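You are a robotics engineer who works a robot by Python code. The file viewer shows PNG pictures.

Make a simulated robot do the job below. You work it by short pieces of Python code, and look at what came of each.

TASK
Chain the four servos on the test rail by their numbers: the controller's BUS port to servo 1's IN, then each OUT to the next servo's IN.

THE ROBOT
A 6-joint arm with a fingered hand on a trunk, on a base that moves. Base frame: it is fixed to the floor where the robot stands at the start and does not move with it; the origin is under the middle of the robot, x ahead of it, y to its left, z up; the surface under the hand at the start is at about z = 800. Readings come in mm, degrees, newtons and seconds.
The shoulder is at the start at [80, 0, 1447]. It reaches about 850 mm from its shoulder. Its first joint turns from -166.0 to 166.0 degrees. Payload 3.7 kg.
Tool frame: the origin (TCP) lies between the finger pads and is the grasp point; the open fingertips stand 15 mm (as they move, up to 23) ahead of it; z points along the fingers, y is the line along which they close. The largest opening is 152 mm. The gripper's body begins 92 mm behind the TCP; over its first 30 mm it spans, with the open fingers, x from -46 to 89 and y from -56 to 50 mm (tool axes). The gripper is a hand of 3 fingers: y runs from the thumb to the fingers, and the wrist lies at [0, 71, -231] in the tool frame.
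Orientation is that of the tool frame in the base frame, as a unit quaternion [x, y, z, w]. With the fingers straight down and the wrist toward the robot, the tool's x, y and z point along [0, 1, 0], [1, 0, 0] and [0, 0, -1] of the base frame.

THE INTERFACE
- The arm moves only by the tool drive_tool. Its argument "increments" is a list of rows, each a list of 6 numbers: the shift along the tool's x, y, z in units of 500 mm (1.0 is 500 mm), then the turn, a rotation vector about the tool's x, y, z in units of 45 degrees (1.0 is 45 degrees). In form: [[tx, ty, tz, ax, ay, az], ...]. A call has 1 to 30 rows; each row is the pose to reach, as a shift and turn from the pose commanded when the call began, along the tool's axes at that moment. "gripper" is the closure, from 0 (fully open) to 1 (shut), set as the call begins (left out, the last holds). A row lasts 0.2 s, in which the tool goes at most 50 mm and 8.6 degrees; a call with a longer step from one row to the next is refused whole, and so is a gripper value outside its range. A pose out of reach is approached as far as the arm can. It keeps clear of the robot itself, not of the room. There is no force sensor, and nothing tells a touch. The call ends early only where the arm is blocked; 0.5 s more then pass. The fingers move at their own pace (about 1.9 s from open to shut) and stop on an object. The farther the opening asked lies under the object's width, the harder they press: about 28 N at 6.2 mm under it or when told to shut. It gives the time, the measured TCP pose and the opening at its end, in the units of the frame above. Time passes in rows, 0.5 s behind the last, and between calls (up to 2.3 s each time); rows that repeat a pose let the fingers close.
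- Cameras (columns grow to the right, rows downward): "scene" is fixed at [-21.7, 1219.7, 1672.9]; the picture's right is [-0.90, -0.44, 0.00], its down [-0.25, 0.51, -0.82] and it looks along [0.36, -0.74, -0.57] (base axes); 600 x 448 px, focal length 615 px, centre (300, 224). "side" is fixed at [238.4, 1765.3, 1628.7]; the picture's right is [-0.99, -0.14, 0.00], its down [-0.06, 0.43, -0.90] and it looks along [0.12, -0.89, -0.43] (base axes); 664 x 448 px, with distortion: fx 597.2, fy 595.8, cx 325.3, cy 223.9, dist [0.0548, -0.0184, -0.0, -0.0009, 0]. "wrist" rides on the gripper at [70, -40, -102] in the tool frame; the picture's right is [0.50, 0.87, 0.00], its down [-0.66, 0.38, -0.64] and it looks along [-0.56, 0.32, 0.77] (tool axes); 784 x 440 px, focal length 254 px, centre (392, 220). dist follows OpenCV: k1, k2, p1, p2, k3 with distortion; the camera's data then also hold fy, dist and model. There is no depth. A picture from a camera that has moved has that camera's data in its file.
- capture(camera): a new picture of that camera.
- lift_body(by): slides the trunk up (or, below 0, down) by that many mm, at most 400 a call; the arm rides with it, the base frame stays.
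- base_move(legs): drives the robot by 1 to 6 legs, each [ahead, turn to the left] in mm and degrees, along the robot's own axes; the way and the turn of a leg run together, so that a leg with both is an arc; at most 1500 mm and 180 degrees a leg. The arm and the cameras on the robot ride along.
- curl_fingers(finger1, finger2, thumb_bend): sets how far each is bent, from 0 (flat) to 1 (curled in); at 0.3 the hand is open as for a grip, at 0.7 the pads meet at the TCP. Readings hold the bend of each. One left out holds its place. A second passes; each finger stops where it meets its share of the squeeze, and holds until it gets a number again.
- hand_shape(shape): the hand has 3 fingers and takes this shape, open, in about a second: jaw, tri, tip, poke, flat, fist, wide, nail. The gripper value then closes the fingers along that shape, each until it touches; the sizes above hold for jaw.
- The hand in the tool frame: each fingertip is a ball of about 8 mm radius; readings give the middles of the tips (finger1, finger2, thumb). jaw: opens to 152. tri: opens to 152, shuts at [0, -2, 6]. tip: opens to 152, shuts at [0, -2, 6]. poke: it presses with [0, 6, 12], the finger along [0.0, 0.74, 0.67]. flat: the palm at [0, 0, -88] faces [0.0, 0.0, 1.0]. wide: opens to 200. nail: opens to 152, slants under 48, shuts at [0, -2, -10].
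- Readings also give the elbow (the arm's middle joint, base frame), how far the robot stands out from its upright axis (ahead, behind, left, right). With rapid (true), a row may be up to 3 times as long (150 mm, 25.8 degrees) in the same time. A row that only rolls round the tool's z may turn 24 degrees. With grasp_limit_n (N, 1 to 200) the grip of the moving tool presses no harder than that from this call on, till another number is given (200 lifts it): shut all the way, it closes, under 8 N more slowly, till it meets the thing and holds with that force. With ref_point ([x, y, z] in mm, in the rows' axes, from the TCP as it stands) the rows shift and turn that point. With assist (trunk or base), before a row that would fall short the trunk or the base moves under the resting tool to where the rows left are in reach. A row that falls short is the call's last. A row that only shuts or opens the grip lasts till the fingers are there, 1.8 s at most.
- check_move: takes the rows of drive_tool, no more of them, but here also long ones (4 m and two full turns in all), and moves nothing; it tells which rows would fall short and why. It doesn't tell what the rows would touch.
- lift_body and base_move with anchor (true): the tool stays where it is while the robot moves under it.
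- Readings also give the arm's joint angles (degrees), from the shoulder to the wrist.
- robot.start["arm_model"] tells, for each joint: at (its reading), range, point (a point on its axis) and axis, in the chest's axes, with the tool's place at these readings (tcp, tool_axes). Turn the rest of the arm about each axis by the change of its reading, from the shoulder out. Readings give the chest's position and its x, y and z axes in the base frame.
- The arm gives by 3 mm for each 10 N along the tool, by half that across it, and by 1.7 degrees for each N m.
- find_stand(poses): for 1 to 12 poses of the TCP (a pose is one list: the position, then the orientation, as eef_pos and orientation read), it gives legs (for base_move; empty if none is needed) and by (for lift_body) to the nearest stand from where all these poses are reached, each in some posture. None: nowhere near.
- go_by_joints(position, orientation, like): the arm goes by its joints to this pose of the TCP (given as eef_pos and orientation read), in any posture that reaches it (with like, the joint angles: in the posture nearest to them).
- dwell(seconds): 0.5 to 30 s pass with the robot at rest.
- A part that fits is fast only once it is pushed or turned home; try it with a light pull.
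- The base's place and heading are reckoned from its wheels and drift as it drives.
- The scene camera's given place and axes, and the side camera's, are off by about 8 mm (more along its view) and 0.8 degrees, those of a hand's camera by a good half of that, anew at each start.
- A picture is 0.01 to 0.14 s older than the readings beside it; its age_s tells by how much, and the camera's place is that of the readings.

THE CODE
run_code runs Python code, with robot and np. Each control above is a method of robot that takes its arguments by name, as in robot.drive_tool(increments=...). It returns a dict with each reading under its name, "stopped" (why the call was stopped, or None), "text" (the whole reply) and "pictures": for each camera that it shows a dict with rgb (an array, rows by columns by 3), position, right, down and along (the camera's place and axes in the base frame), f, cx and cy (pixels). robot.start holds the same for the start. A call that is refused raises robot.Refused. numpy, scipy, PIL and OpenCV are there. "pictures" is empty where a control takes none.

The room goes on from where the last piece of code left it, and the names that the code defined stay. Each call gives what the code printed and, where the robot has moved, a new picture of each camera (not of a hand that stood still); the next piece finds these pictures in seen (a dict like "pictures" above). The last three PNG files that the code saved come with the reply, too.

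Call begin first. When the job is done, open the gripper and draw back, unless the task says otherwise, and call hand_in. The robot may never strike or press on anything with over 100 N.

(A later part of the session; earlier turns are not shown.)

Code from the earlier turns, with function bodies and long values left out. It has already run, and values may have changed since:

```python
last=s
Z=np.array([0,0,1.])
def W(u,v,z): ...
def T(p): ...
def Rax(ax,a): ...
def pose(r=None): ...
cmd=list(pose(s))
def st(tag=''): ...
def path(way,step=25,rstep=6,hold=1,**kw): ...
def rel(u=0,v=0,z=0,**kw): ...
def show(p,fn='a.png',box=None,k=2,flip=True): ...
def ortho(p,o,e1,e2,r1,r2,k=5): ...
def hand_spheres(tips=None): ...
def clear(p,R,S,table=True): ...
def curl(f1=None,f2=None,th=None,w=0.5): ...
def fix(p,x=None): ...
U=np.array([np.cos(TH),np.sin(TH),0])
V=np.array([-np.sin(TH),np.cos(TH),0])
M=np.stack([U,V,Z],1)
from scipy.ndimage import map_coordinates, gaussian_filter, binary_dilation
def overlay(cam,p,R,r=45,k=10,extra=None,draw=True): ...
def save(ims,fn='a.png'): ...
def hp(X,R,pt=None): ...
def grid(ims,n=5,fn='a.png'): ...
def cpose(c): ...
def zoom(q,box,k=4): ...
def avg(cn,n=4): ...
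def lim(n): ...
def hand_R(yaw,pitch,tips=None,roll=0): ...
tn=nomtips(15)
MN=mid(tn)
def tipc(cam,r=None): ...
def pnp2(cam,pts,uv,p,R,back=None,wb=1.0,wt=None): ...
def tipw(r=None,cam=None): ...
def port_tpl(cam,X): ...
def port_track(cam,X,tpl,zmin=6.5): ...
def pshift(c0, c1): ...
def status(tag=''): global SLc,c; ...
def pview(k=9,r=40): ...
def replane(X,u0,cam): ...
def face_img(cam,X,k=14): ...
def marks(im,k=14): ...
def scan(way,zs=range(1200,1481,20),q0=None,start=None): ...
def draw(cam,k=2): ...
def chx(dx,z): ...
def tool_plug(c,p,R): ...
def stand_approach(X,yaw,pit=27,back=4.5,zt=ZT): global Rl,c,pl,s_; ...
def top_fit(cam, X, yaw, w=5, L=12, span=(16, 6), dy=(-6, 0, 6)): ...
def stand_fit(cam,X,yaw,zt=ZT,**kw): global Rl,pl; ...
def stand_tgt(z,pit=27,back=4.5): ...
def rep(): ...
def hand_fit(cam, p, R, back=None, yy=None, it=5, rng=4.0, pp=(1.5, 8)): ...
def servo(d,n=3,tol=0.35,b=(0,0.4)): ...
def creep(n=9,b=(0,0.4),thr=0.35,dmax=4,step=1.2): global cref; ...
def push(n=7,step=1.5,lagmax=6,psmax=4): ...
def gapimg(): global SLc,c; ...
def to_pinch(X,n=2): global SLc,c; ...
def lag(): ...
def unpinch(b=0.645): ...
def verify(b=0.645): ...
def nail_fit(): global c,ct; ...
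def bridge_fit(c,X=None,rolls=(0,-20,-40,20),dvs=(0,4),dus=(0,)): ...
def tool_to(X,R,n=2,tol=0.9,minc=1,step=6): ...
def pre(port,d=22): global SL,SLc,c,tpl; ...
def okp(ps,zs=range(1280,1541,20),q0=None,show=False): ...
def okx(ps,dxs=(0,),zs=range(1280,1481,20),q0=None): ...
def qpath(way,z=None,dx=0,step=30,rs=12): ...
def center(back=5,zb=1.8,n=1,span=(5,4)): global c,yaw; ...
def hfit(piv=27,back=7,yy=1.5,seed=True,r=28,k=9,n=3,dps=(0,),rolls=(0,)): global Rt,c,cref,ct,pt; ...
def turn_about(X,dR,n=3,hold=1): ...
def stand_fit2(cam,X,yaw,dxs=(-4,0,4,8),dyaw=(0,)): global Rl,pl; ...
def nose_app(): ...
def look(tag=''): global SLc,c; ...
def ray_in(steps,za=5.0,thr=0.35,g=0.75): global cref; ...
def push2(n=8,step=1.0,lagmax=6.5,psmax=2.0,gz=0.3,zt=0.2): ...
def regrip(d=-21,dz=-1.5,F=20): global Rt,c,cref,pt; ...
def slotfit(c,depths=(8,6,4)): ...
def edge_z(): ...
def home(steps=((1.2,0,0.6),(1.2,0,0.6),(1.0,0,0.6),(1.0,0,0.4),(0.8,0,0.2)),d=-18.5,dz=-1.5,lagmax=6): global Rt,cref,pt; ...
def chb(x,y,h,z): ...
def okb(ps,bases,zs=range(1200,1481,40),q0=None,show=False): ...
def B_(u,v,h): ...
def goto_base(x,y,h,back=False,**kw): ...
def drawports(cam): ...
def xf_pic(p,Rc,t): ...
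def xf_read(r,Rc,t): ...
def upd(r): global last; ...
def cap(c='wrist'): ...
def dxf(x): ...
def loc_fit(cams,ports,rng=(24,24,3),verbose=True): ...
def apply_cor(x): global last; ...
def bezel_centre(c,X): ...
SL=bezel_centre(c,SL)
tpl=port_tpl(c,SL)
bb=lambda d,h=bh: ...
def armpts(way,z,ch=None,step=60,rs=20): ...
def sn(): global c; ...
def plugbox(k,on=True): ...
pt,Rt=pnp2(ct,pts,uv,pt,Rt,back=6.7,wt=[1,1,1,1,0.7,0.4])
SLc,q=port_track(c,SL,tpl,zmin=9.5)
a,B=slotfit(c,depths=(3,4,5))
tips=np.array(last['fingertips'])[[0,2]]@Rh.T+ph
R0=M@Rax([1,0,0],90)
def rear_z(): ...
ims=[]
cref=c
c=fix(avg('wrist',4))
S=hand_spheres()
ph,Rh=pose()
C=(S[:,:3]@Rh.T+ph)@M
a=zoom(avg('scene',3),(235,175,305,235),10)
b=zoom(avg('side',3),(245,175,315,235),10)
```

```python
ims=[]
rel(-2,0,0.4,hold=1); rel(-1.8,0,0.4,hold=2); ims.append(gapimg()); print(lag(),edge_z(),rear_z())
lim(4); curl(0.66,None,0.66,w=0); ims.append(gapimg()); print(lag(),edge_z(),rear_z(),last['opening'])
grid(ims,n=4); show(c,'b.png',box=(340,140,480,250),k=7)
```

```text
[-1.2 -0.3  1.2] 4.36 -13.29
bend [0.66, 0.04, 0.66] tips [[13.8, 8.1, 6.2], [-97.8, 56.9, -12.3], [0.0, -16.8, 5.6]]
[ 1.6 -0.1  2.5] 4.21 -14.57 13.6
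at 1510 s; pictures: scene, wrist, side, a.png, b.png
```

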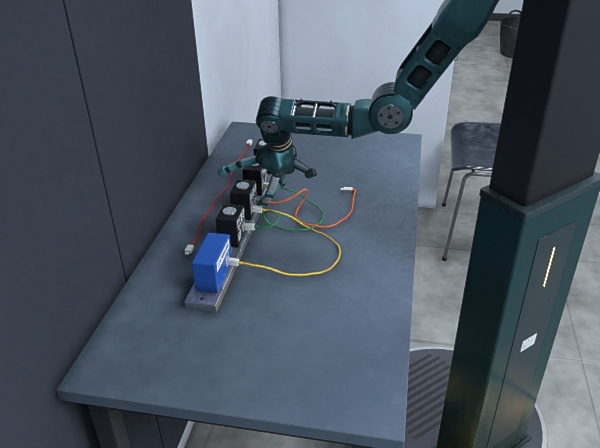

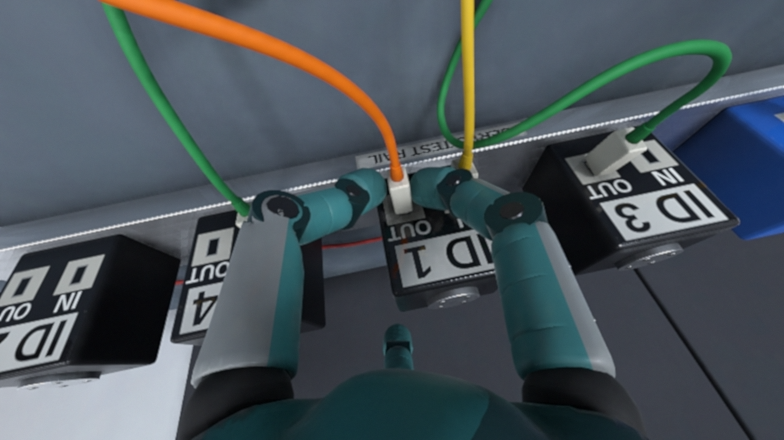

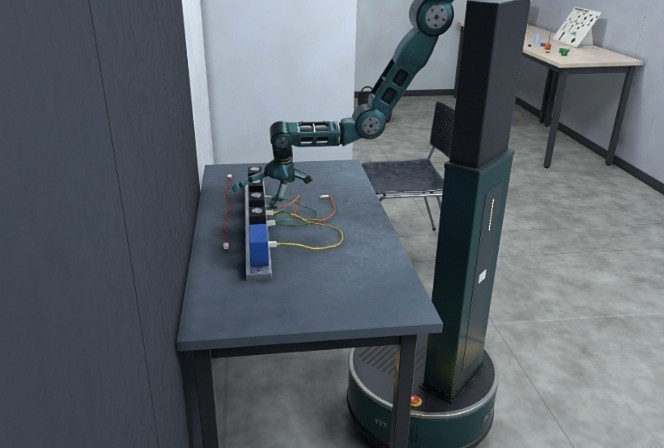

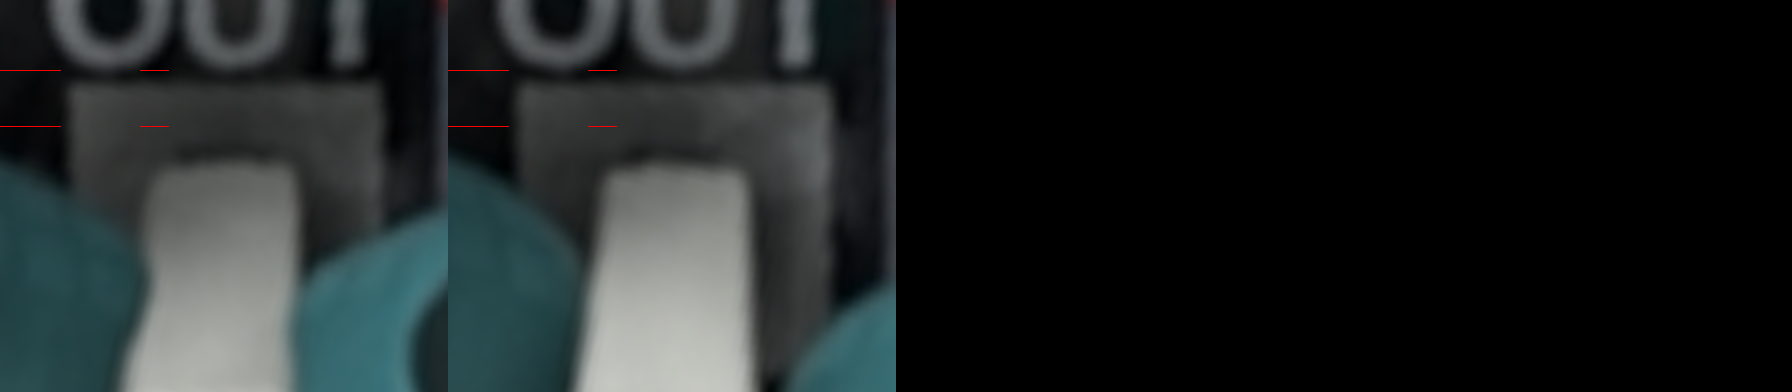

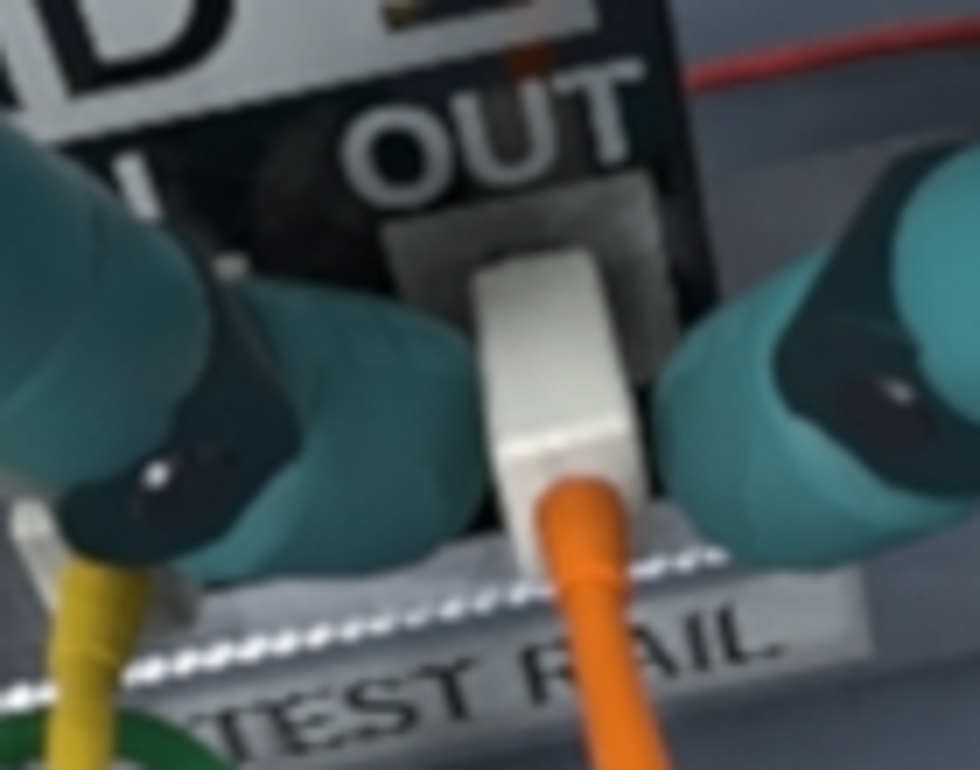

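```python
lim(200); curl(0.654,None,0.654,w=0)
S=hand_spheres()
for ro in (0,3,6):
    for d in (-22,-16): print(ro,d,clear(*hp(SLc+W(d,0,-1.5),hand_R(0,22,tn,ro),MN),S))
ph,Rh=cpose(c); off=cmd[0]-ph
p,R=hp(SLc+W(-22,0,0.5),hand_R(0,22,tn,3),MN)
path([(p+off*0.7,R)],step=3,rstep=2,hold=2)
ims=[gapimg()]; print(edge_z(),rear_z())
to_pinch(W(-22,0,-1.5)); ims.append(gapimg()); print(edge_z(),rear_z(),lag())
grid(ims,n=4); show(c,'b.png',box=(340,140,480,250),k=7)
```

```text
bend [0.65, 0.04, 0.65] tips [[14.6, 10.2, 6.7], [-97.8, 56.9, -12.3], [-0.3, -17.7, 5.5]]
0 -22 (-1.2968537304865428, 'c1in')
0 -16 (-4.560946987891904, 'p1in')
3 -22 (-0.7113710685304593, 'p1in')
3 -16 (-3.8457505873159032, 'p1in')
6 -22 (-0.045168125711002816, 'p1in')
6 -16 (-2.8314952527029513, 'p1in')
4.21 -12.79
to_pinch [-0.3  0.3 -2.5] 0.24
to_pinch [-0.1  0.3 -0.2] 0.25
4.29 -12.14 [ 0.9 -1.3  2.1]
at 1513 s; pictures: scene, wrist, side, a.png, b.png
```

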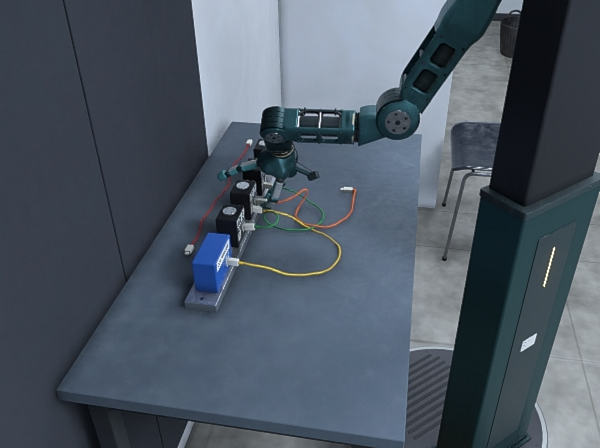

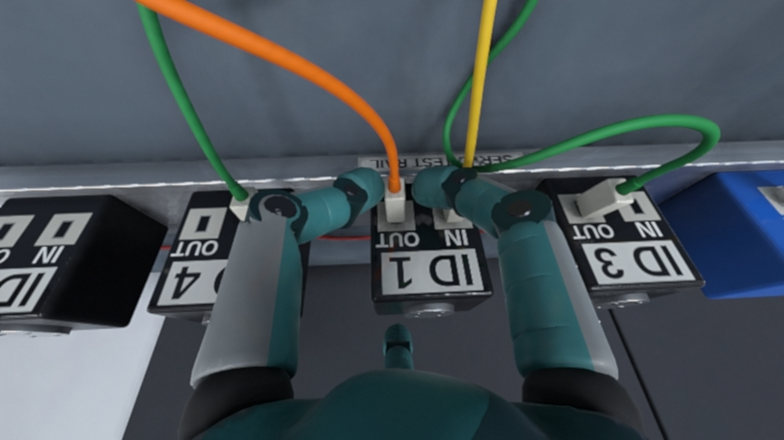

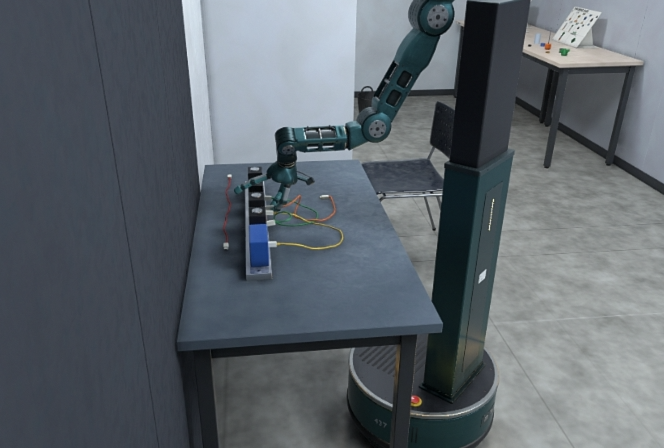

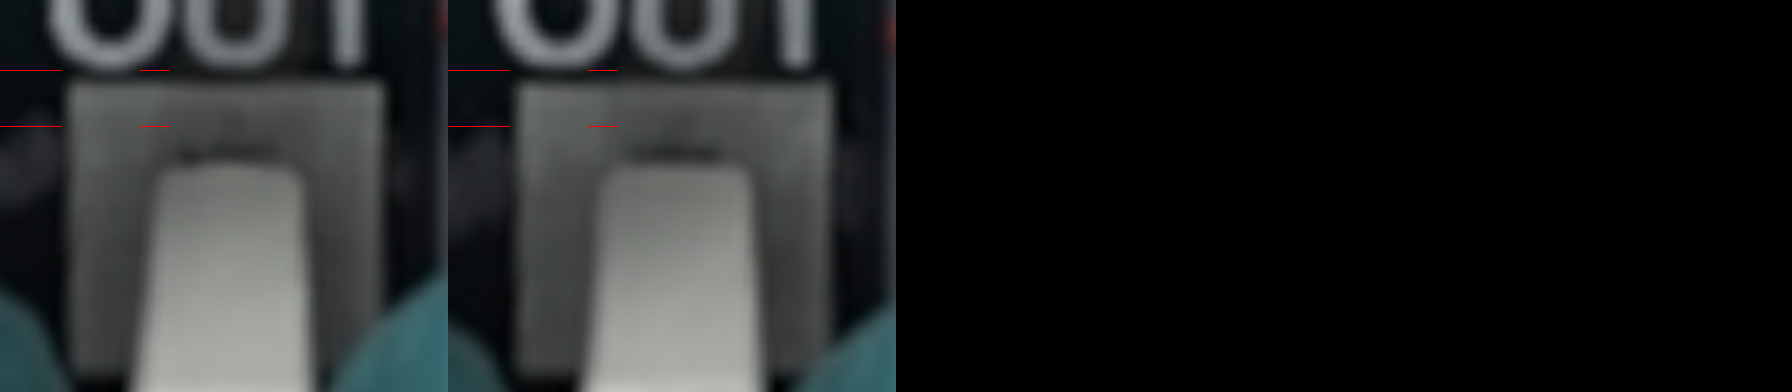

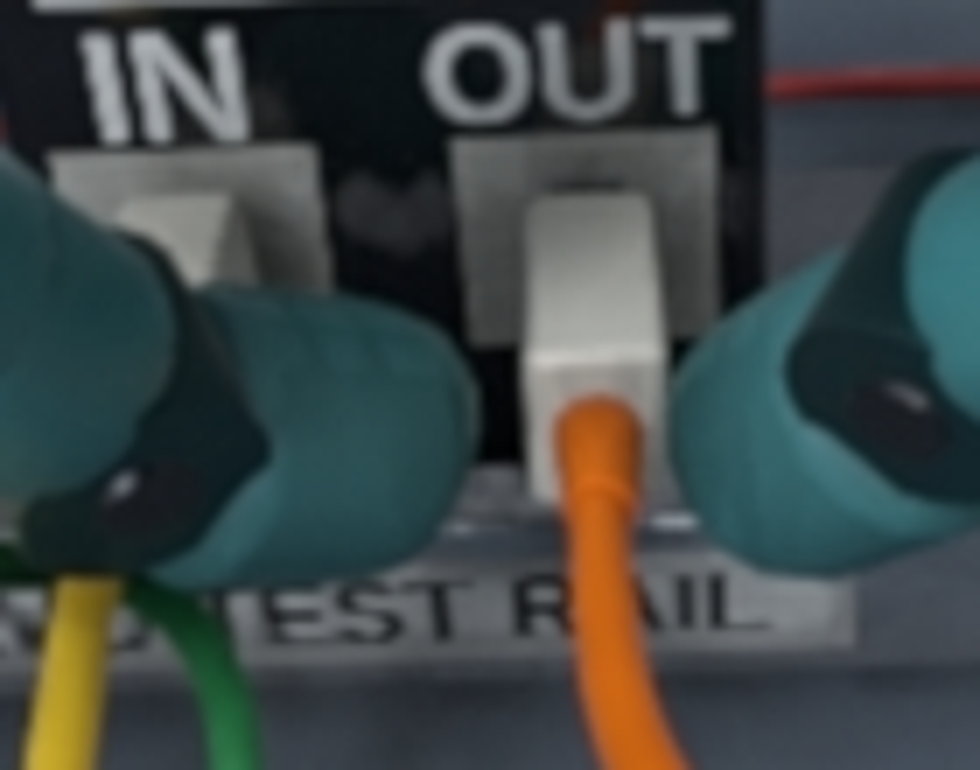

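```python
def home2(steps,d=-22,dv=-1.4,dz=-1.2,lagmax=7,F=22,pre_=2.5,psmax=2.5):
    global pt,Rt,cref
    to_pinch(W(d,dv,dz)); ims=[gapimg()]; print('edge',edge_z(),rear_z())
    curl(0.664,None,0.664,w=0); lim(8); curl(0.70,None,0.684,w=0); ims.append(gapimg()); print('edge',edge_z(),rear_z(),lag())
    rel(pre_,hold=1); lim(F); curl(0.78,None,0.686); ims.append(gapimg()); print(last['opening'],lag(),'edge',edge_z(),rear_z())
    pt,Rt=tool_plug(c,SLc-(20-8+(6.9-edge_z())/0.55)*U,M@Rax([1,0,0],90)); cref=c
    return ims+pushs(steps,lagmax,psmax)
def pushs(steps,lagmax=7,psmax=2.5):
    ims=[]
    for s in steps:
        rel(*s,hold=2); e,ap,sl,ps,im=look(str(s)); ims.append(im); ez=edge_z(); print('   edge',ez,rear_z(),last['opening']); L=(lag()[0]+T(cpose(c)[0]-cmd[0])[0])/2
        if np.linalg.norm(ps)>psmax or L<-lagmax or (ez>6.7 and L<-4): break
    return ims
ims=home2([(1.2,0,0.3),(1.2,0,0.3),(1,0,0.2),(1,0,0.2),(1,0,0),(1,0,0),(1,0,0),(1,0,0)])
grid(ims,n=4)
```

```text
to_pinch [-0.1 -1.1  0. ] 0.25
to_pinch [0.4 0.2 0.2] 0.26
edge 4.14 -12.07
bend [0.66, 0.04, 0.66] tips [[14.4, 7.4, 5.8], [-97.8, 56.9, -12.3], [0.7, -16.1, 7.0]]
bend [0.66, 0.04, 0.68] tips [[12.7, 7.3, 9.5], [-97.8, 56.9, -12.3], [0.6, -11.6, 5.3]]
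edge 4.29 -12.07 [ 0.5 -0.1  2.2]
bend [0.67, 0.04, 0.69] tips [[11.9, 5.8, 7.6], [-97.8, 56.9, -12.3], [0.0, -12.2, 7.0]]
6.6 [-0.8  0.7  1.2] edge 4.36 -11.64
(1.2, 0, 0.3) tip [ 3.6 -0.4 -0.4] app [-0.55  6.1 ] lag [-1.  -0.3  0.1] ps [-0.21 -0.56]
   edge 4.36 -12.5 6.6
(1.2, 0, 0.3) tip [ 4.1 -0.6 -0.4] app [-0.75  6.41] lag [-1.8 -0.6  0.9] ps [-0.32 -0.95]
   edge 4.36 -12.36 6.7
(1, 0, 0.2) tip [ 4.1 -0.6 -0.4] app [-0.76  6.43] lag [-2.8 -0.6  0.7] ps [-0.33 -0.98]
   edge 4.36 -12.36 6.7
(1, 0, 0.2) tip [ 3.6 -0.7  0.2] app [-0.92  6.74] lag [-3.4 -1.4  1.5] ps [-0.35 -1.16]
   edge 4.36 -12.21 6.7
(1, 0, 0) tip [ 7.8 -0.6  1.7] app [-0.94 10.31] lag [ 0.6 -0.8  1.2] ps [-1.53 -2.79]
   edge 5.43 -8.93 1.2
at 1523 s; pictures: scene, wrist, side, a.png
```

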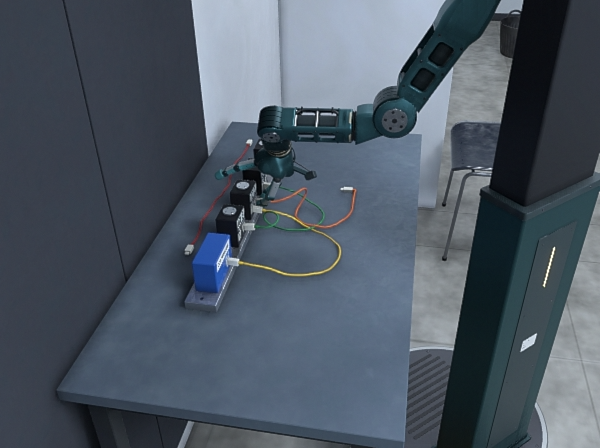

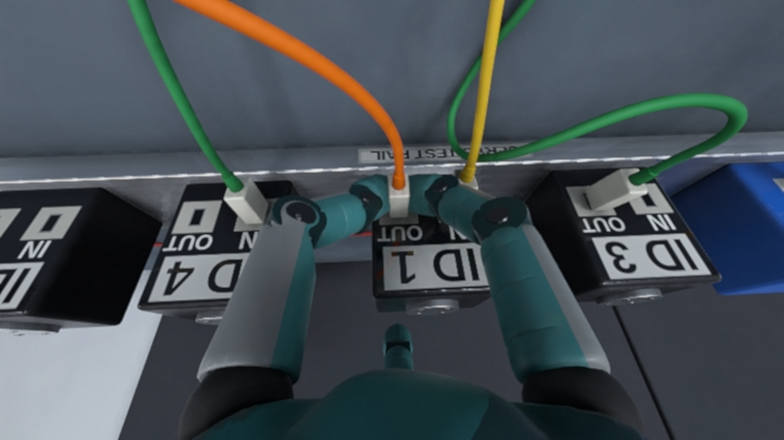

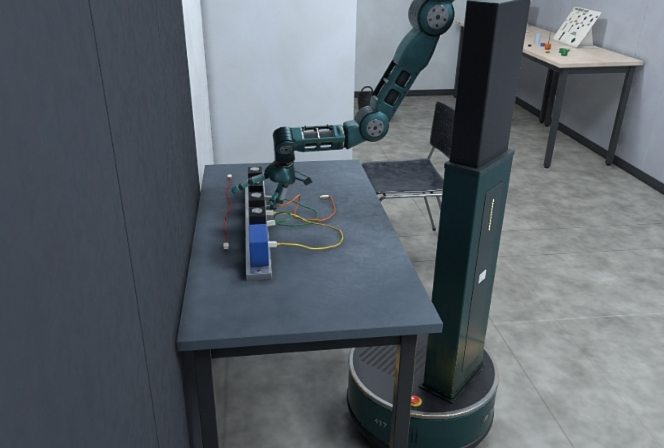

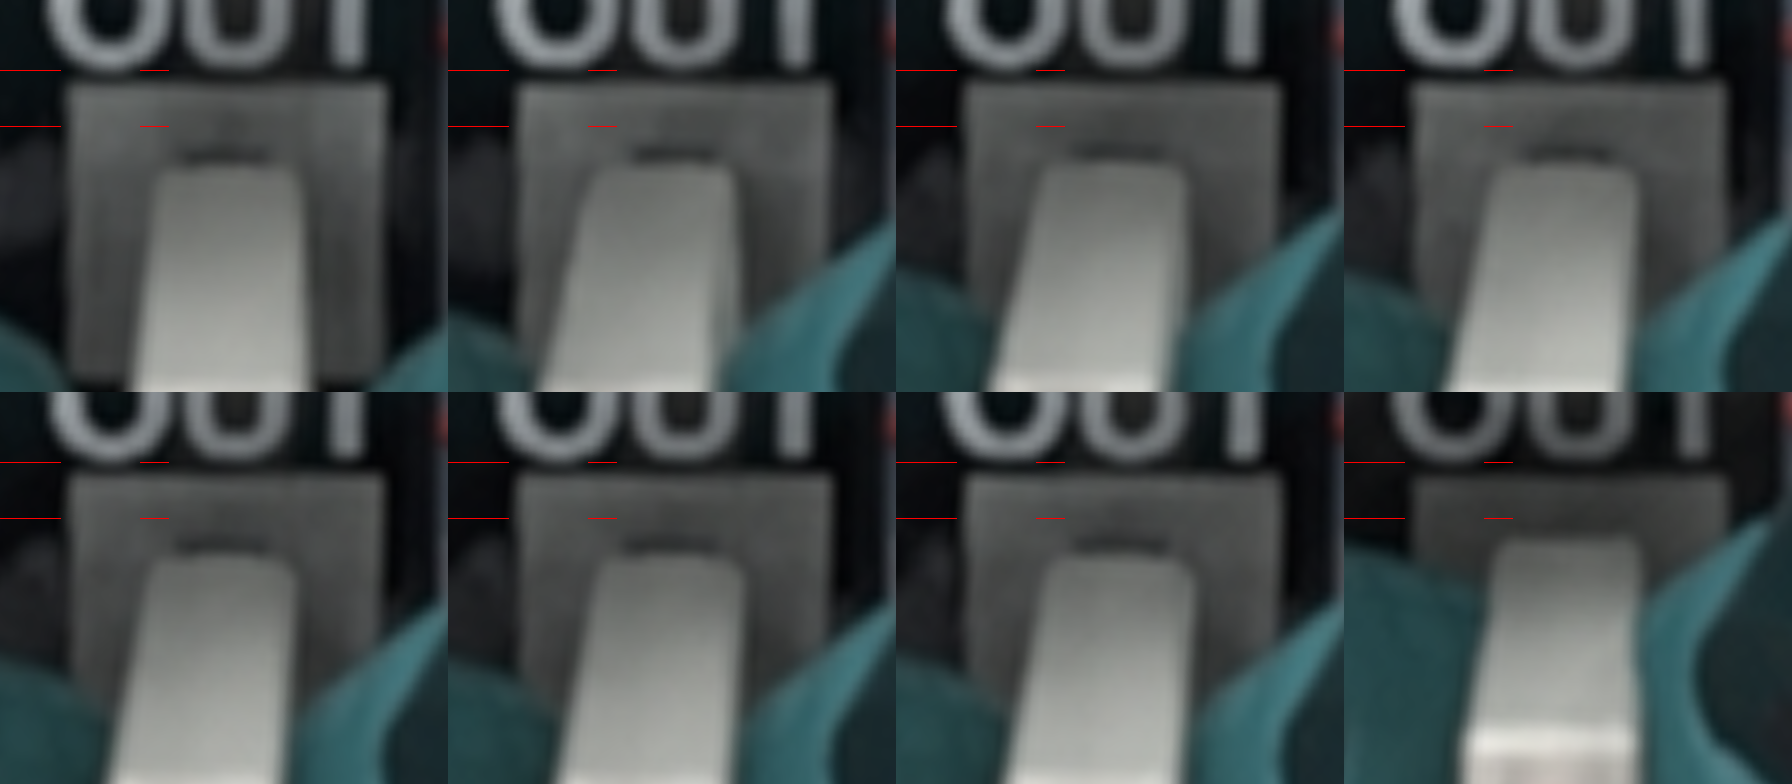

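```python
unpinch(0.654); rel(-4,0,1,hold=2)
ims=[gapimg()]; print(edge_z(),rear_z(),lag())
ims+=home2([(1.2,0,0.2),(1.2,0,0.2),(1,0,0),(1,0,0),(1,0,0),(1,0,0),(1,0,0)],d=-20.5,dv=-2.0,dz=0.8)
grid(ims,n=4)
```

```text
bend [0.69, 0.04, 0.66] tips [[9.7, 6.1, 5.5], [-97.8, 56.9, -12.3], [-0.3, -15.2, 5.6]]
bend [0.66, 0.04, 0.64] tips [[13.9, 7.4, 7.3], [-97.8, 56.9, -12.3], [-0.4, -17.9, 5.7]]
5.71 -7.79 [ 0.8 -0.7  0.4]
to_pinch [-2.9 -0.4  1. ] 0.27
to_pinch [-0.6  0.3  0.7] 0.28
edge 5.5 -7.57
bend [0.66, 0.04, 0.65] tips [[13.5, 8.5, 6.2], [-97.8, 56.9, -12.3], [-0.5, -16.6, 6.2]]
bend [0.66, 0.04, 0.68] tips [[12.3, 6.7, 8.3], [-97.8, 56.9, -12.3], [-0.5, -12.8, 6.3]]
edge 5.36 -7.93 [-0.3 -0.1  1. ]
bend [0.67, 0.04, 0.68] tips [[10.2, 6.1, 7.6], [-97.8, 56.9, -12.3], [0.4, -12.8, 7.3]]
6.7 [-2.1 -1.5 -0.1] edge 6.0 -6.29
(1.2, 0, 0.2) tip [ 5.9 -0.2  0.7] app [-0.5   8.41] lag [-2.2 -0.7  0.9] ps [ 0.07 -0.16]
   edge 6.0 -6.0 6.8
(1.2, 0, 0.2) tip [ 6.2 -0.3  0.3] app [-0.61  8.18] lag [-3.1 -0.8  0.4] ps [ 0.08 -0.44]
   edge 6.0 -6.43 6.8
(1, 0, 0) tip [ 5.7 -0.3  0.9] app [-0.64  8.59] lag [-4.3 -1.4  0.3] ps [ 0.01 -0.8 ]
   edge 6.0 -6.36 6.8
(1, 0, 0) tip [ 7.4 -0.2 -0.3] app [-0.62  8.27] lag [-4.  -0.8 -0. ] ps [-0.01 -1.2 ]
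   edge 6.0 -6.86 6.8
(1, 0, 0) tip [ 7.  -0.2  0.3] app [-0.63  8.71] lag [-5.2 -0.6  0. ] ps [-0.06 -1.63]
   edge 6.14 -6.71 6.8
(1, 0, 0) tip [12.9  0.3  1. ] app [-0.43 12.31] lag [-1.  -0.5  1.4] ps [-0.29 -7.85]
   edge 6.57 -6.57 4.2
at 1539 s; pictures: scene, wrist, side, a.png
```

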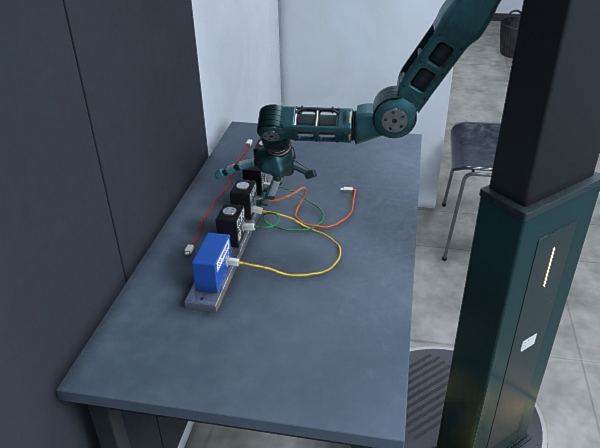

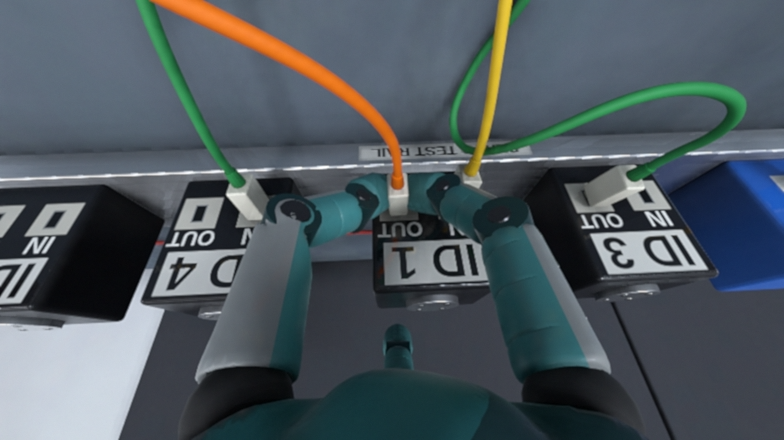

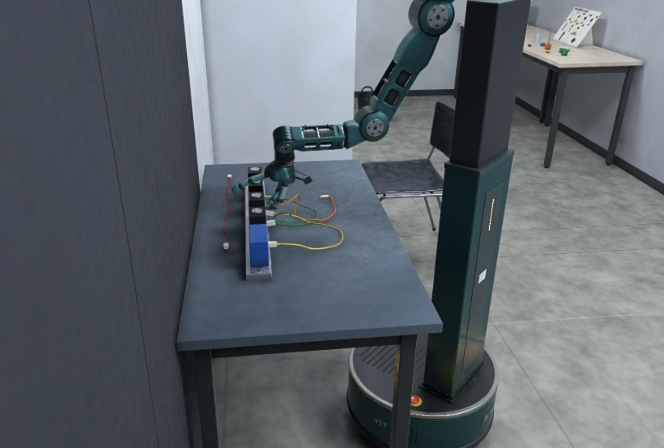

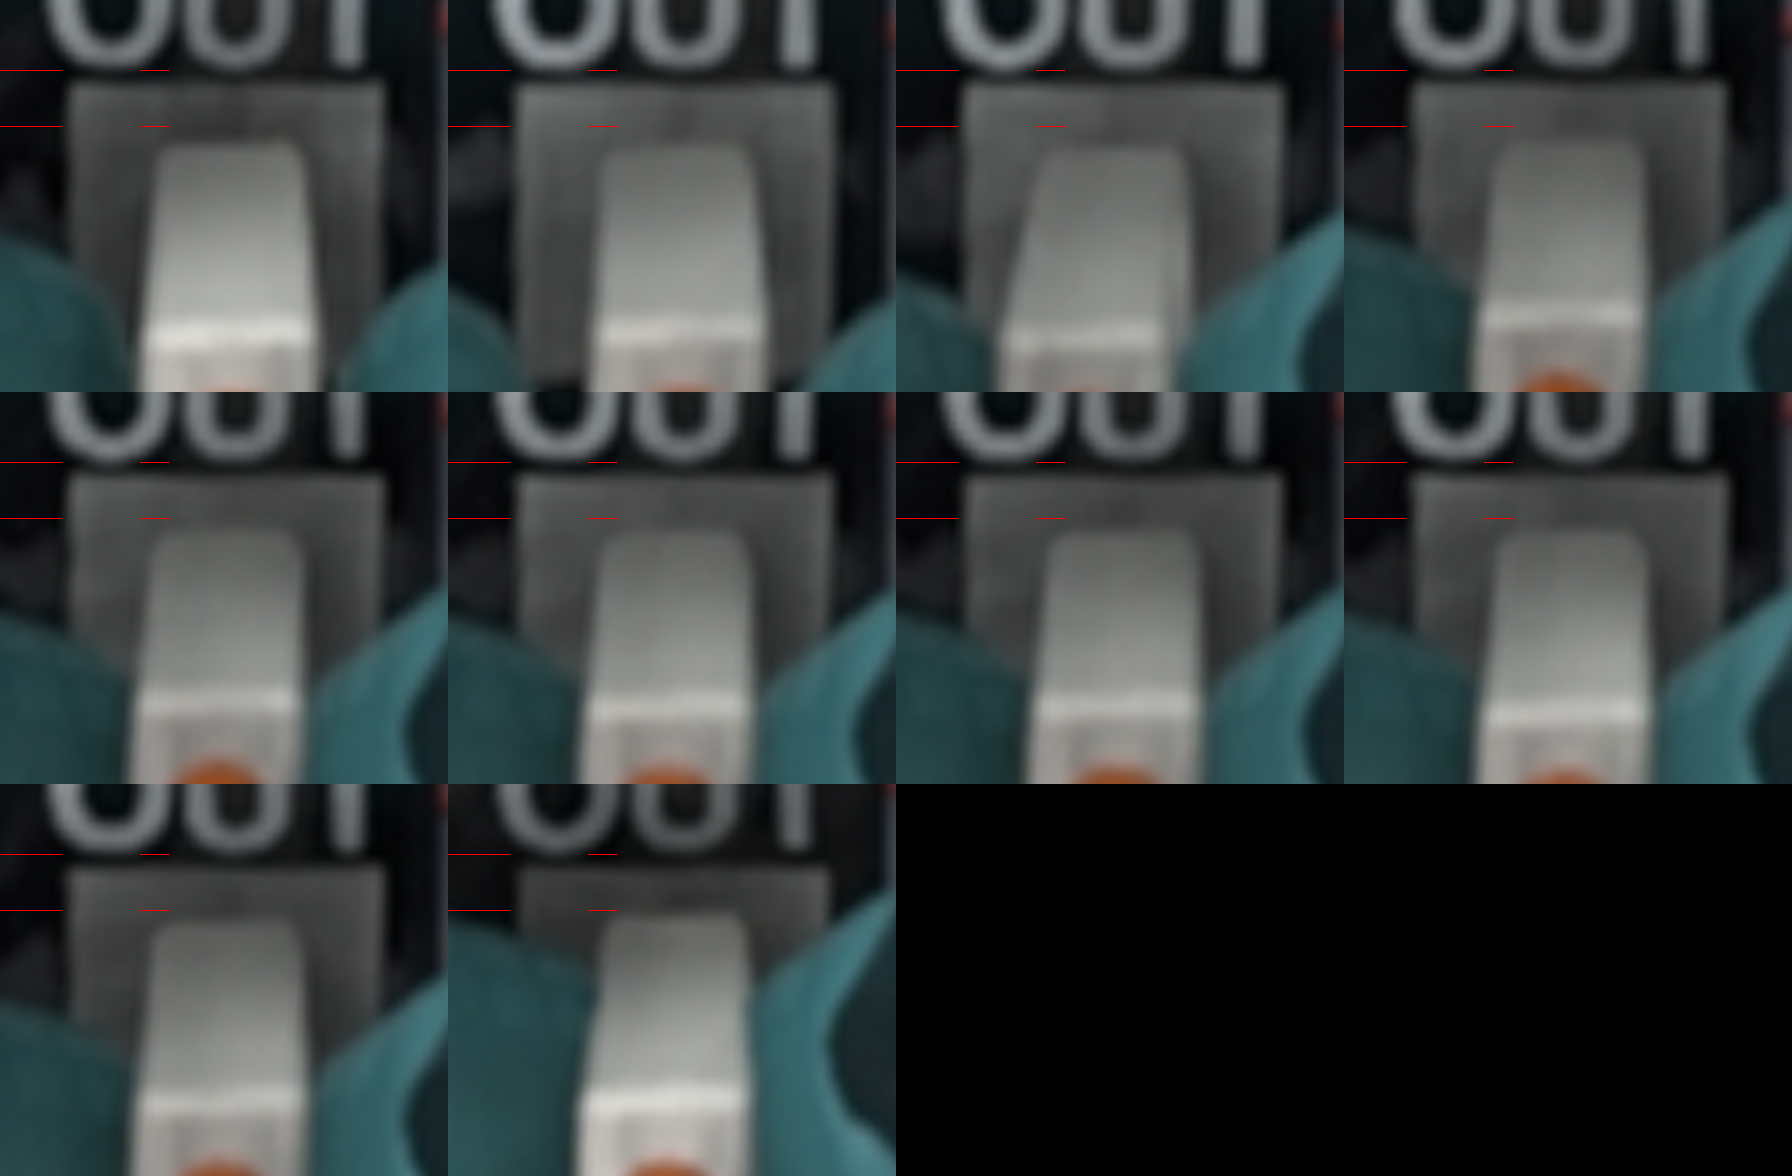

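```python
unpinch(0.654); rel(-5,0,2,hold=2)
ims=[gapimg()]; print(edge_z(),rear_z(),lag())
ims+=home2([(1.2,0,-0.6),(1.2,0,-0.6),(0.8,0,-0.5),(0.8,0,-0.4),(0.6,0,0),(0.6,0,0)],d=-18.5,dv=-2.0,dz=3.5,lagmax=5.5)
grid(ims,n=4)
```

```text
bend [0.66, 0.04, 0.66] tips [[13.5, 6.8, 6.9], [-97.8, 56.9, -12.3], [0.2, -16.4, 7.2]]
bend [0.65, 0.04, 0.65] tips [[15.0, 9.1, 5.9], [-97.8, 56.9, -12.3], [-0.5, -18.1, 5.8]]
6.43 -7.07 [1.  0.3 1.5]
to_pinch [-0.6 -1.4 -1. ] 0.27
to_pinch [0.1 0.1 0.3] 0.28
edge 6.64 -6.64
bend [0.66, 0.04, 0.66] tips [[14.0, 7.6, 5.6], [-97.8, 56.9, -12.3], [0.1, -16.1, 5.8]]
bend [0.66, 0.04, 0.67] tips [[11.3, 7.0, 8.7], [-97.8, 56.9, -12.3], [-0.3, -11.7, 6.1]]
edge 6.5 -6.21 [0.5 0.5 0.2]
bend [0.67, 0.04, 0.69] tips [[11.3, 6.0, 7.6], [-97.8, 56.9, -12.3], [-0.1, -12.3, 8.2]]
6.2 [-1.9  1.   2.7] edge 6.57 -6.86
(1.2, 0, -0.6) tip [ 7.5 -0.  -0.6] app [-0.43  8.17] lag [-2.   0.1  1.7] ps [-0.04 -0.07]
   edge 6.29 -7.71 6.2
(1.2, 0, -0.6) tip [ 8.6 -0.4 -1.6] app [-0.87  7.76] lag [-2.6 -1.   1.9] ps [-0.11 -0.2 ]
   edge 6.29 -8.21 6.2
(0.8, 0, -0.5) tip [ 6.8 -0.9 -1.4] app [-1.29  7.03] lag [-4.1 -0.5  2.4] ps [-0.16 -0.59]
   edge 5.71 -9.79 6.2
(0.8, 0, -0.4) tip [ 7.2 -1.  -2. ] app [-1.43  6.71] lag [-4.5 -0.6  2.3] ps [-0.07 -1.  ]
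   edge 5.5 -10.57 6.3
(0.6, 0, 0) tip [ 8.6 -0.9 -2.3] app [-1.43  7.14] lag [-4.4 -0.2  2.1] ps [-0.03 -0.96]
   edge 5.79 -9.93 6.3
(0.6, 0, 0) tip [ 9.4 -0.9 -2.8] app [-1.42  7.1 ] lag [-3.8 -0.5  0.9] ps [-0.1  -1.23]
   edge 5.79 -10.14 6.3
at 1552 s; pictures: scene, wrist, side, a.png
```

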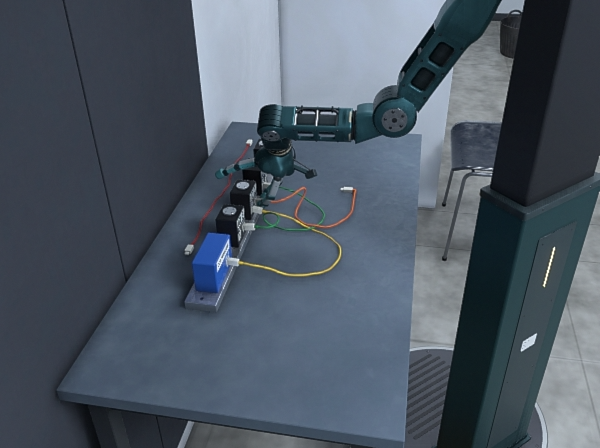

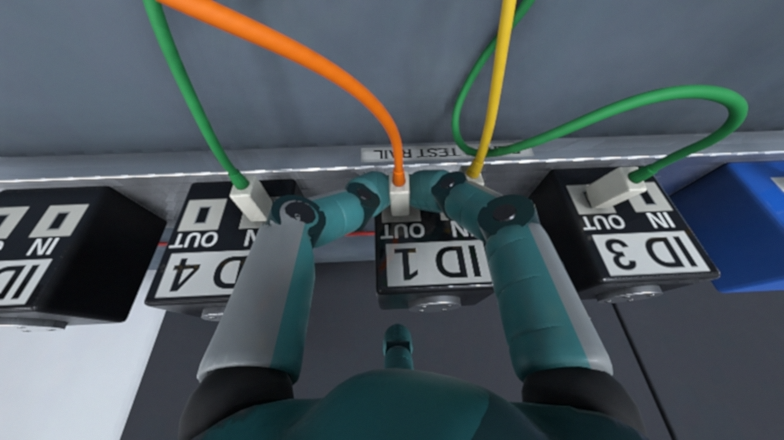

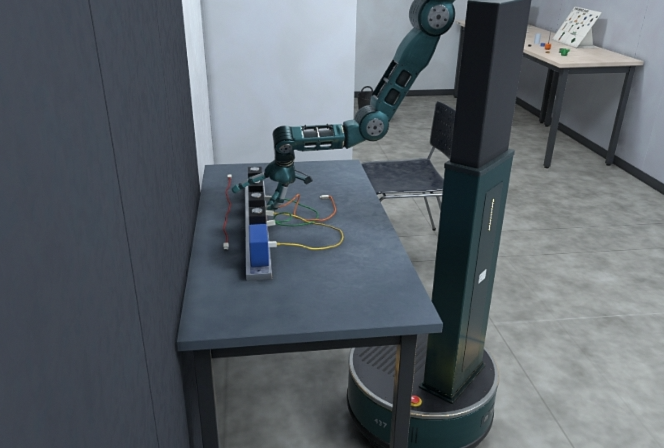

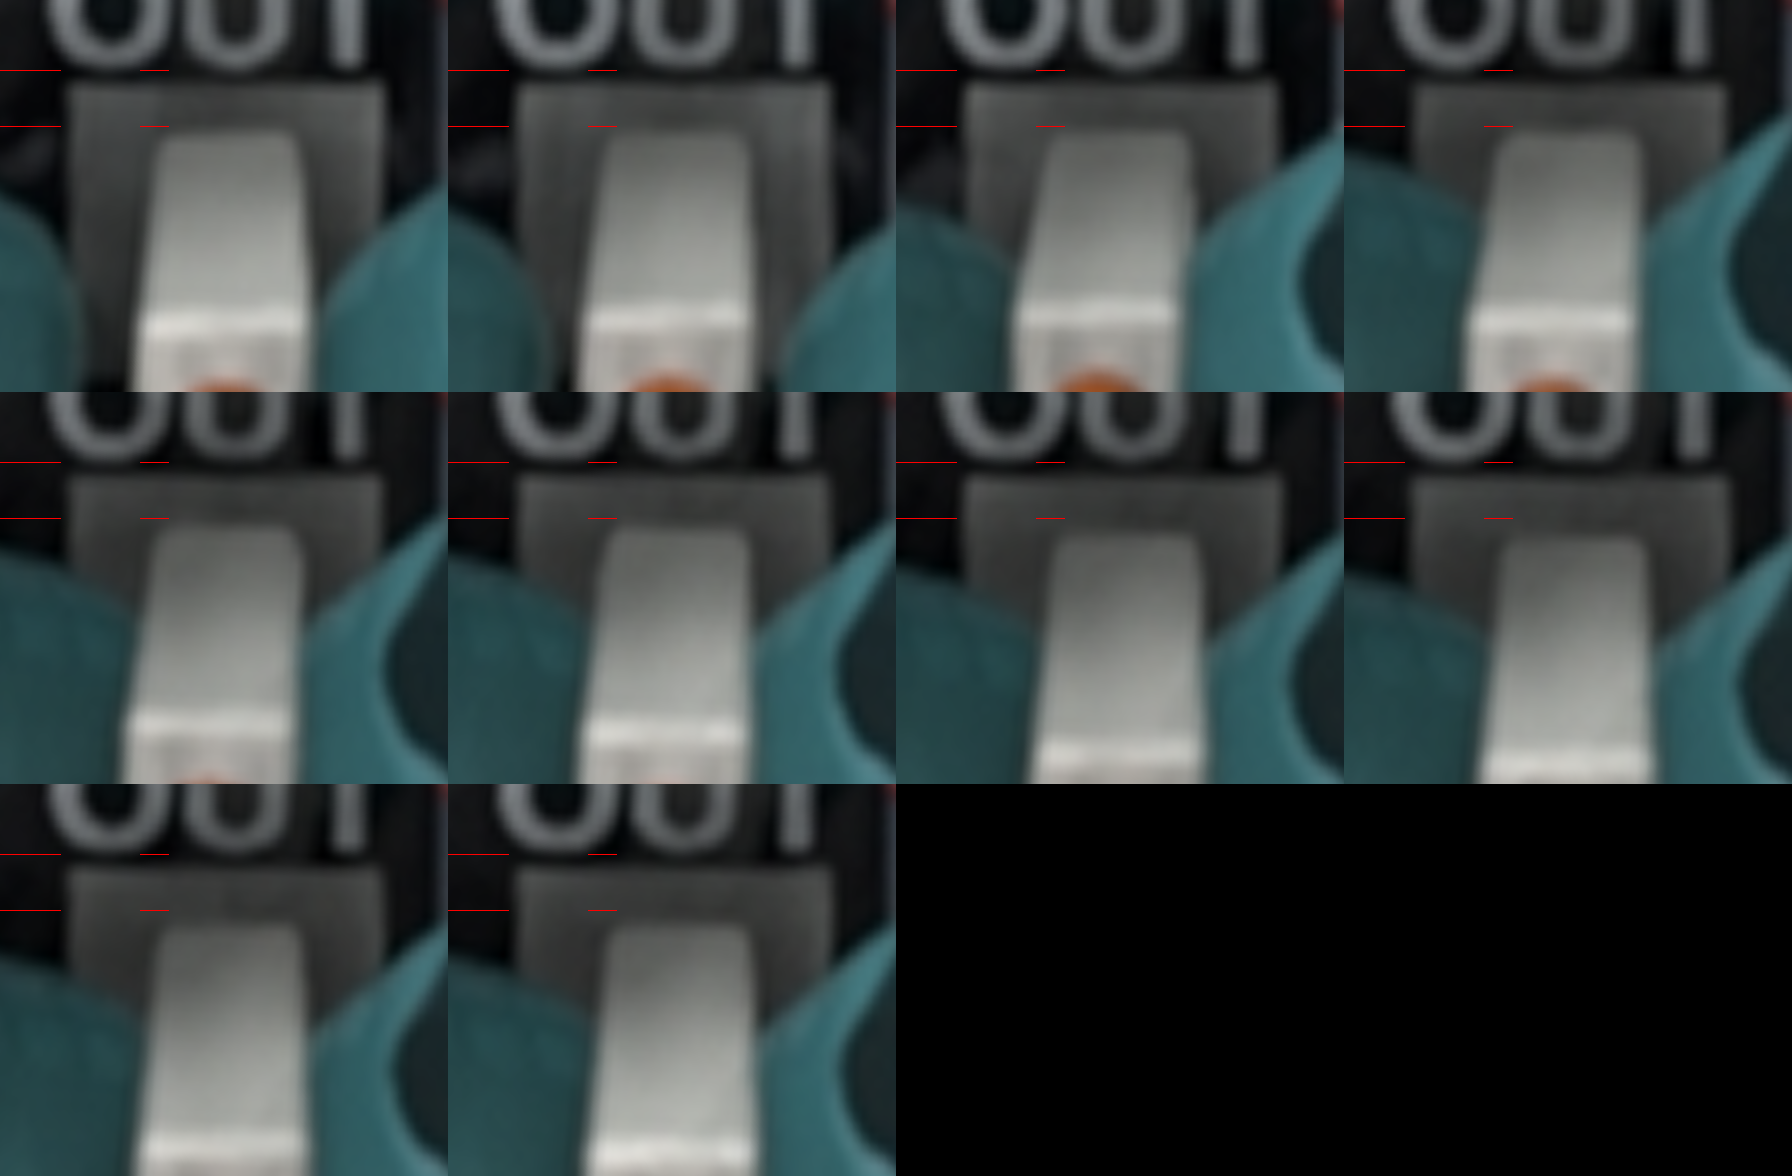

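```python
cref=c
ims=pushs([(0.8,0.3,0.3),(0.8,0.3,0.3),(0.8,0.2,0.2),(0.8,0,0),(0.8,0,0),(0.8,0,0)],lagmax=7.5,psmax=3)
grid(ims,n=4); st()
```

```text
(0.8, 0.3, 0.3) tip [ 9.7 -0.4 -1.8] app [-0.93  8.33] lag [-4.  -0.6  2.6] ps [0.15 0.78]
   edge 6.5 -8.29 6.3
(0.8, 0.3, 0.3) tip [10.  -0.4 -1.8] app [-1.02  8.41] lag [-4.5 -0.9  2.2] ps [0.13 0.65]
   edge 6.57 -8.29 6.3
(0.8, 0.2, 0.2) tip [11.1 -0.3 -2.5] app [-0.99  8.38] lag [-4.9 -0.8  0.3] ps [ 0.12 -0.73]
   edge 6.57 -9.0 6.3
(0.8, 0, 0) tip [11.8  0.2 -2.4] app [-0.42  8.87] lag [-5.7 -0.6  0.5] ps [ 0.19 -1.52]
   edge 6.71 -8.79 6.7
 t 1555.1 T [657.62 -88.98 854.5 ] err [-6.48 -0.51 -0.2 ] rerr [-0.29  0.33  0.11] open 6.7 q [-49.4  22.5   0.   66.7 -31.  -92.1 -50.3] chest [124.24, 28.58, 1425.7]
at 1555 s; pictures: scene, wrist, side, a.png
```

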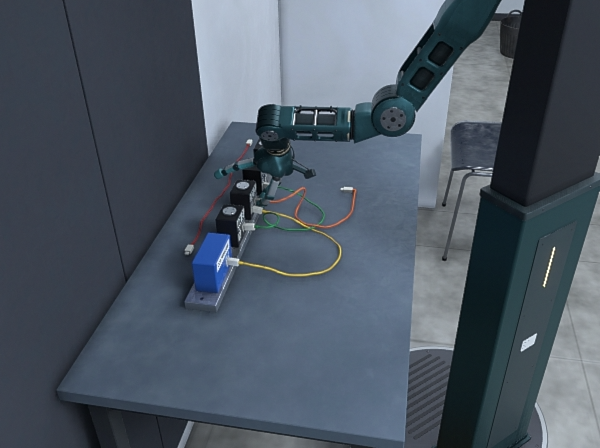

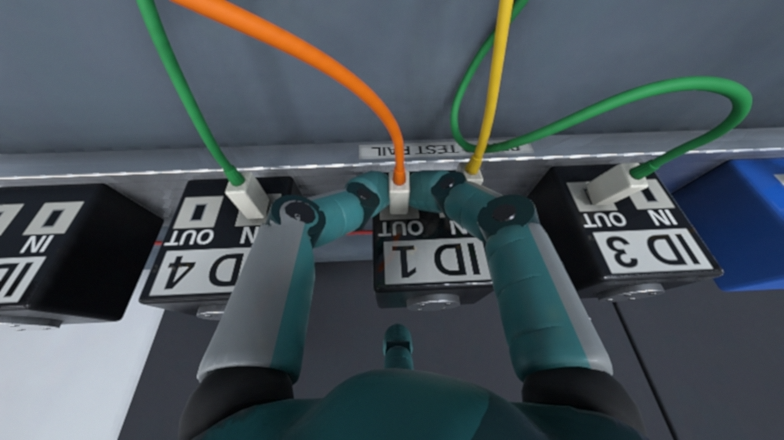

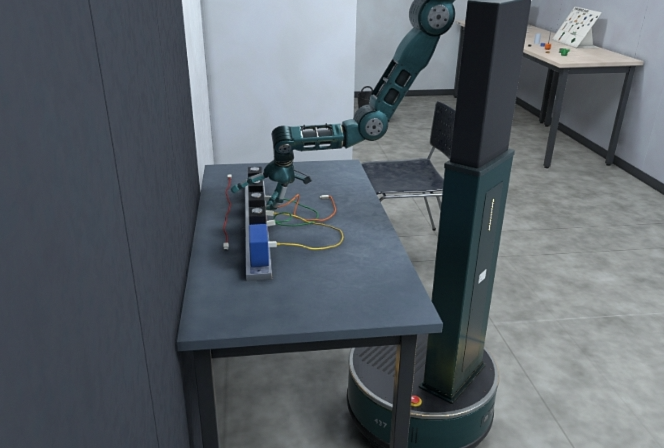

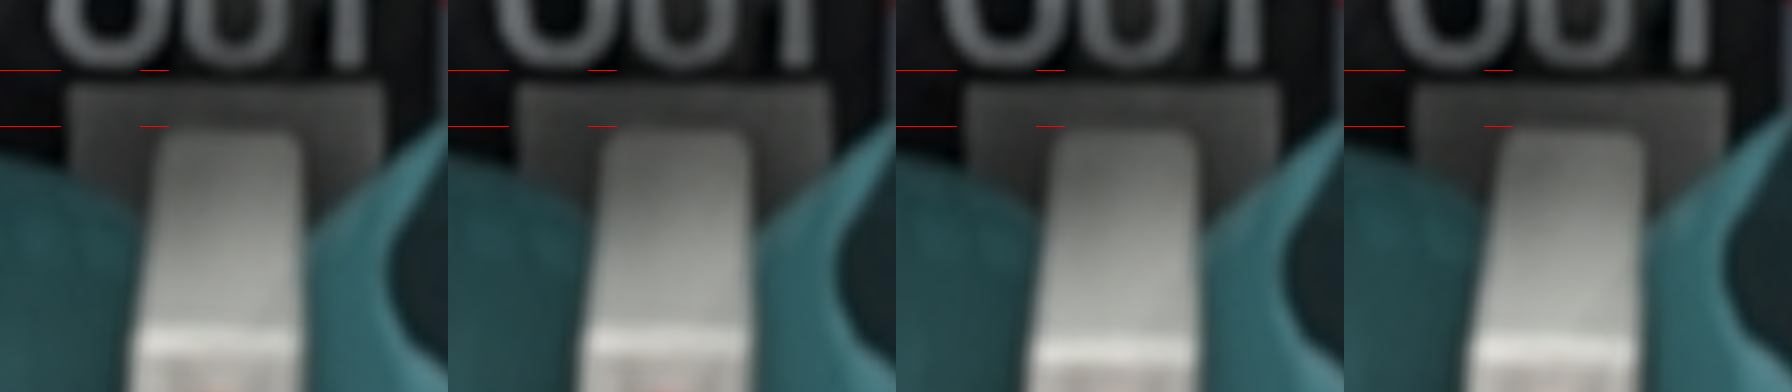

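```python
rel(-4.5,hold=2); unpinch(0.654); ims=[gapimg()]; print(edge_z(),rear_z(),lag())
rel(-2,0,10,step=4,hold=1); rel(0,0,14,step=6,hold=2); ims.append(gapimg()); print(edge_z(),rear_z())
plugbox('1out'); FREE=['3in','4out','2in','2out']
grid(ims,n=4)
```

```text
bend [0.66, 0.04, 0.66] tips [[14.5, 7.7, 6.8], [-97.8, 56.9, -12.3], [-0.9, -16.6, 6.6]]
bend [0.66, 0.04, 0.65] tips [[15.2, 8.4, 6.3], [-97.8, 56.9, -12.3], [0.0, -17.9, 5.8]]
6.71 -9.0 [ 1.7 -0.1  1.6]
6.57 -14.43
at 1561 s; pictures: scene, wrist, side, a.png
```

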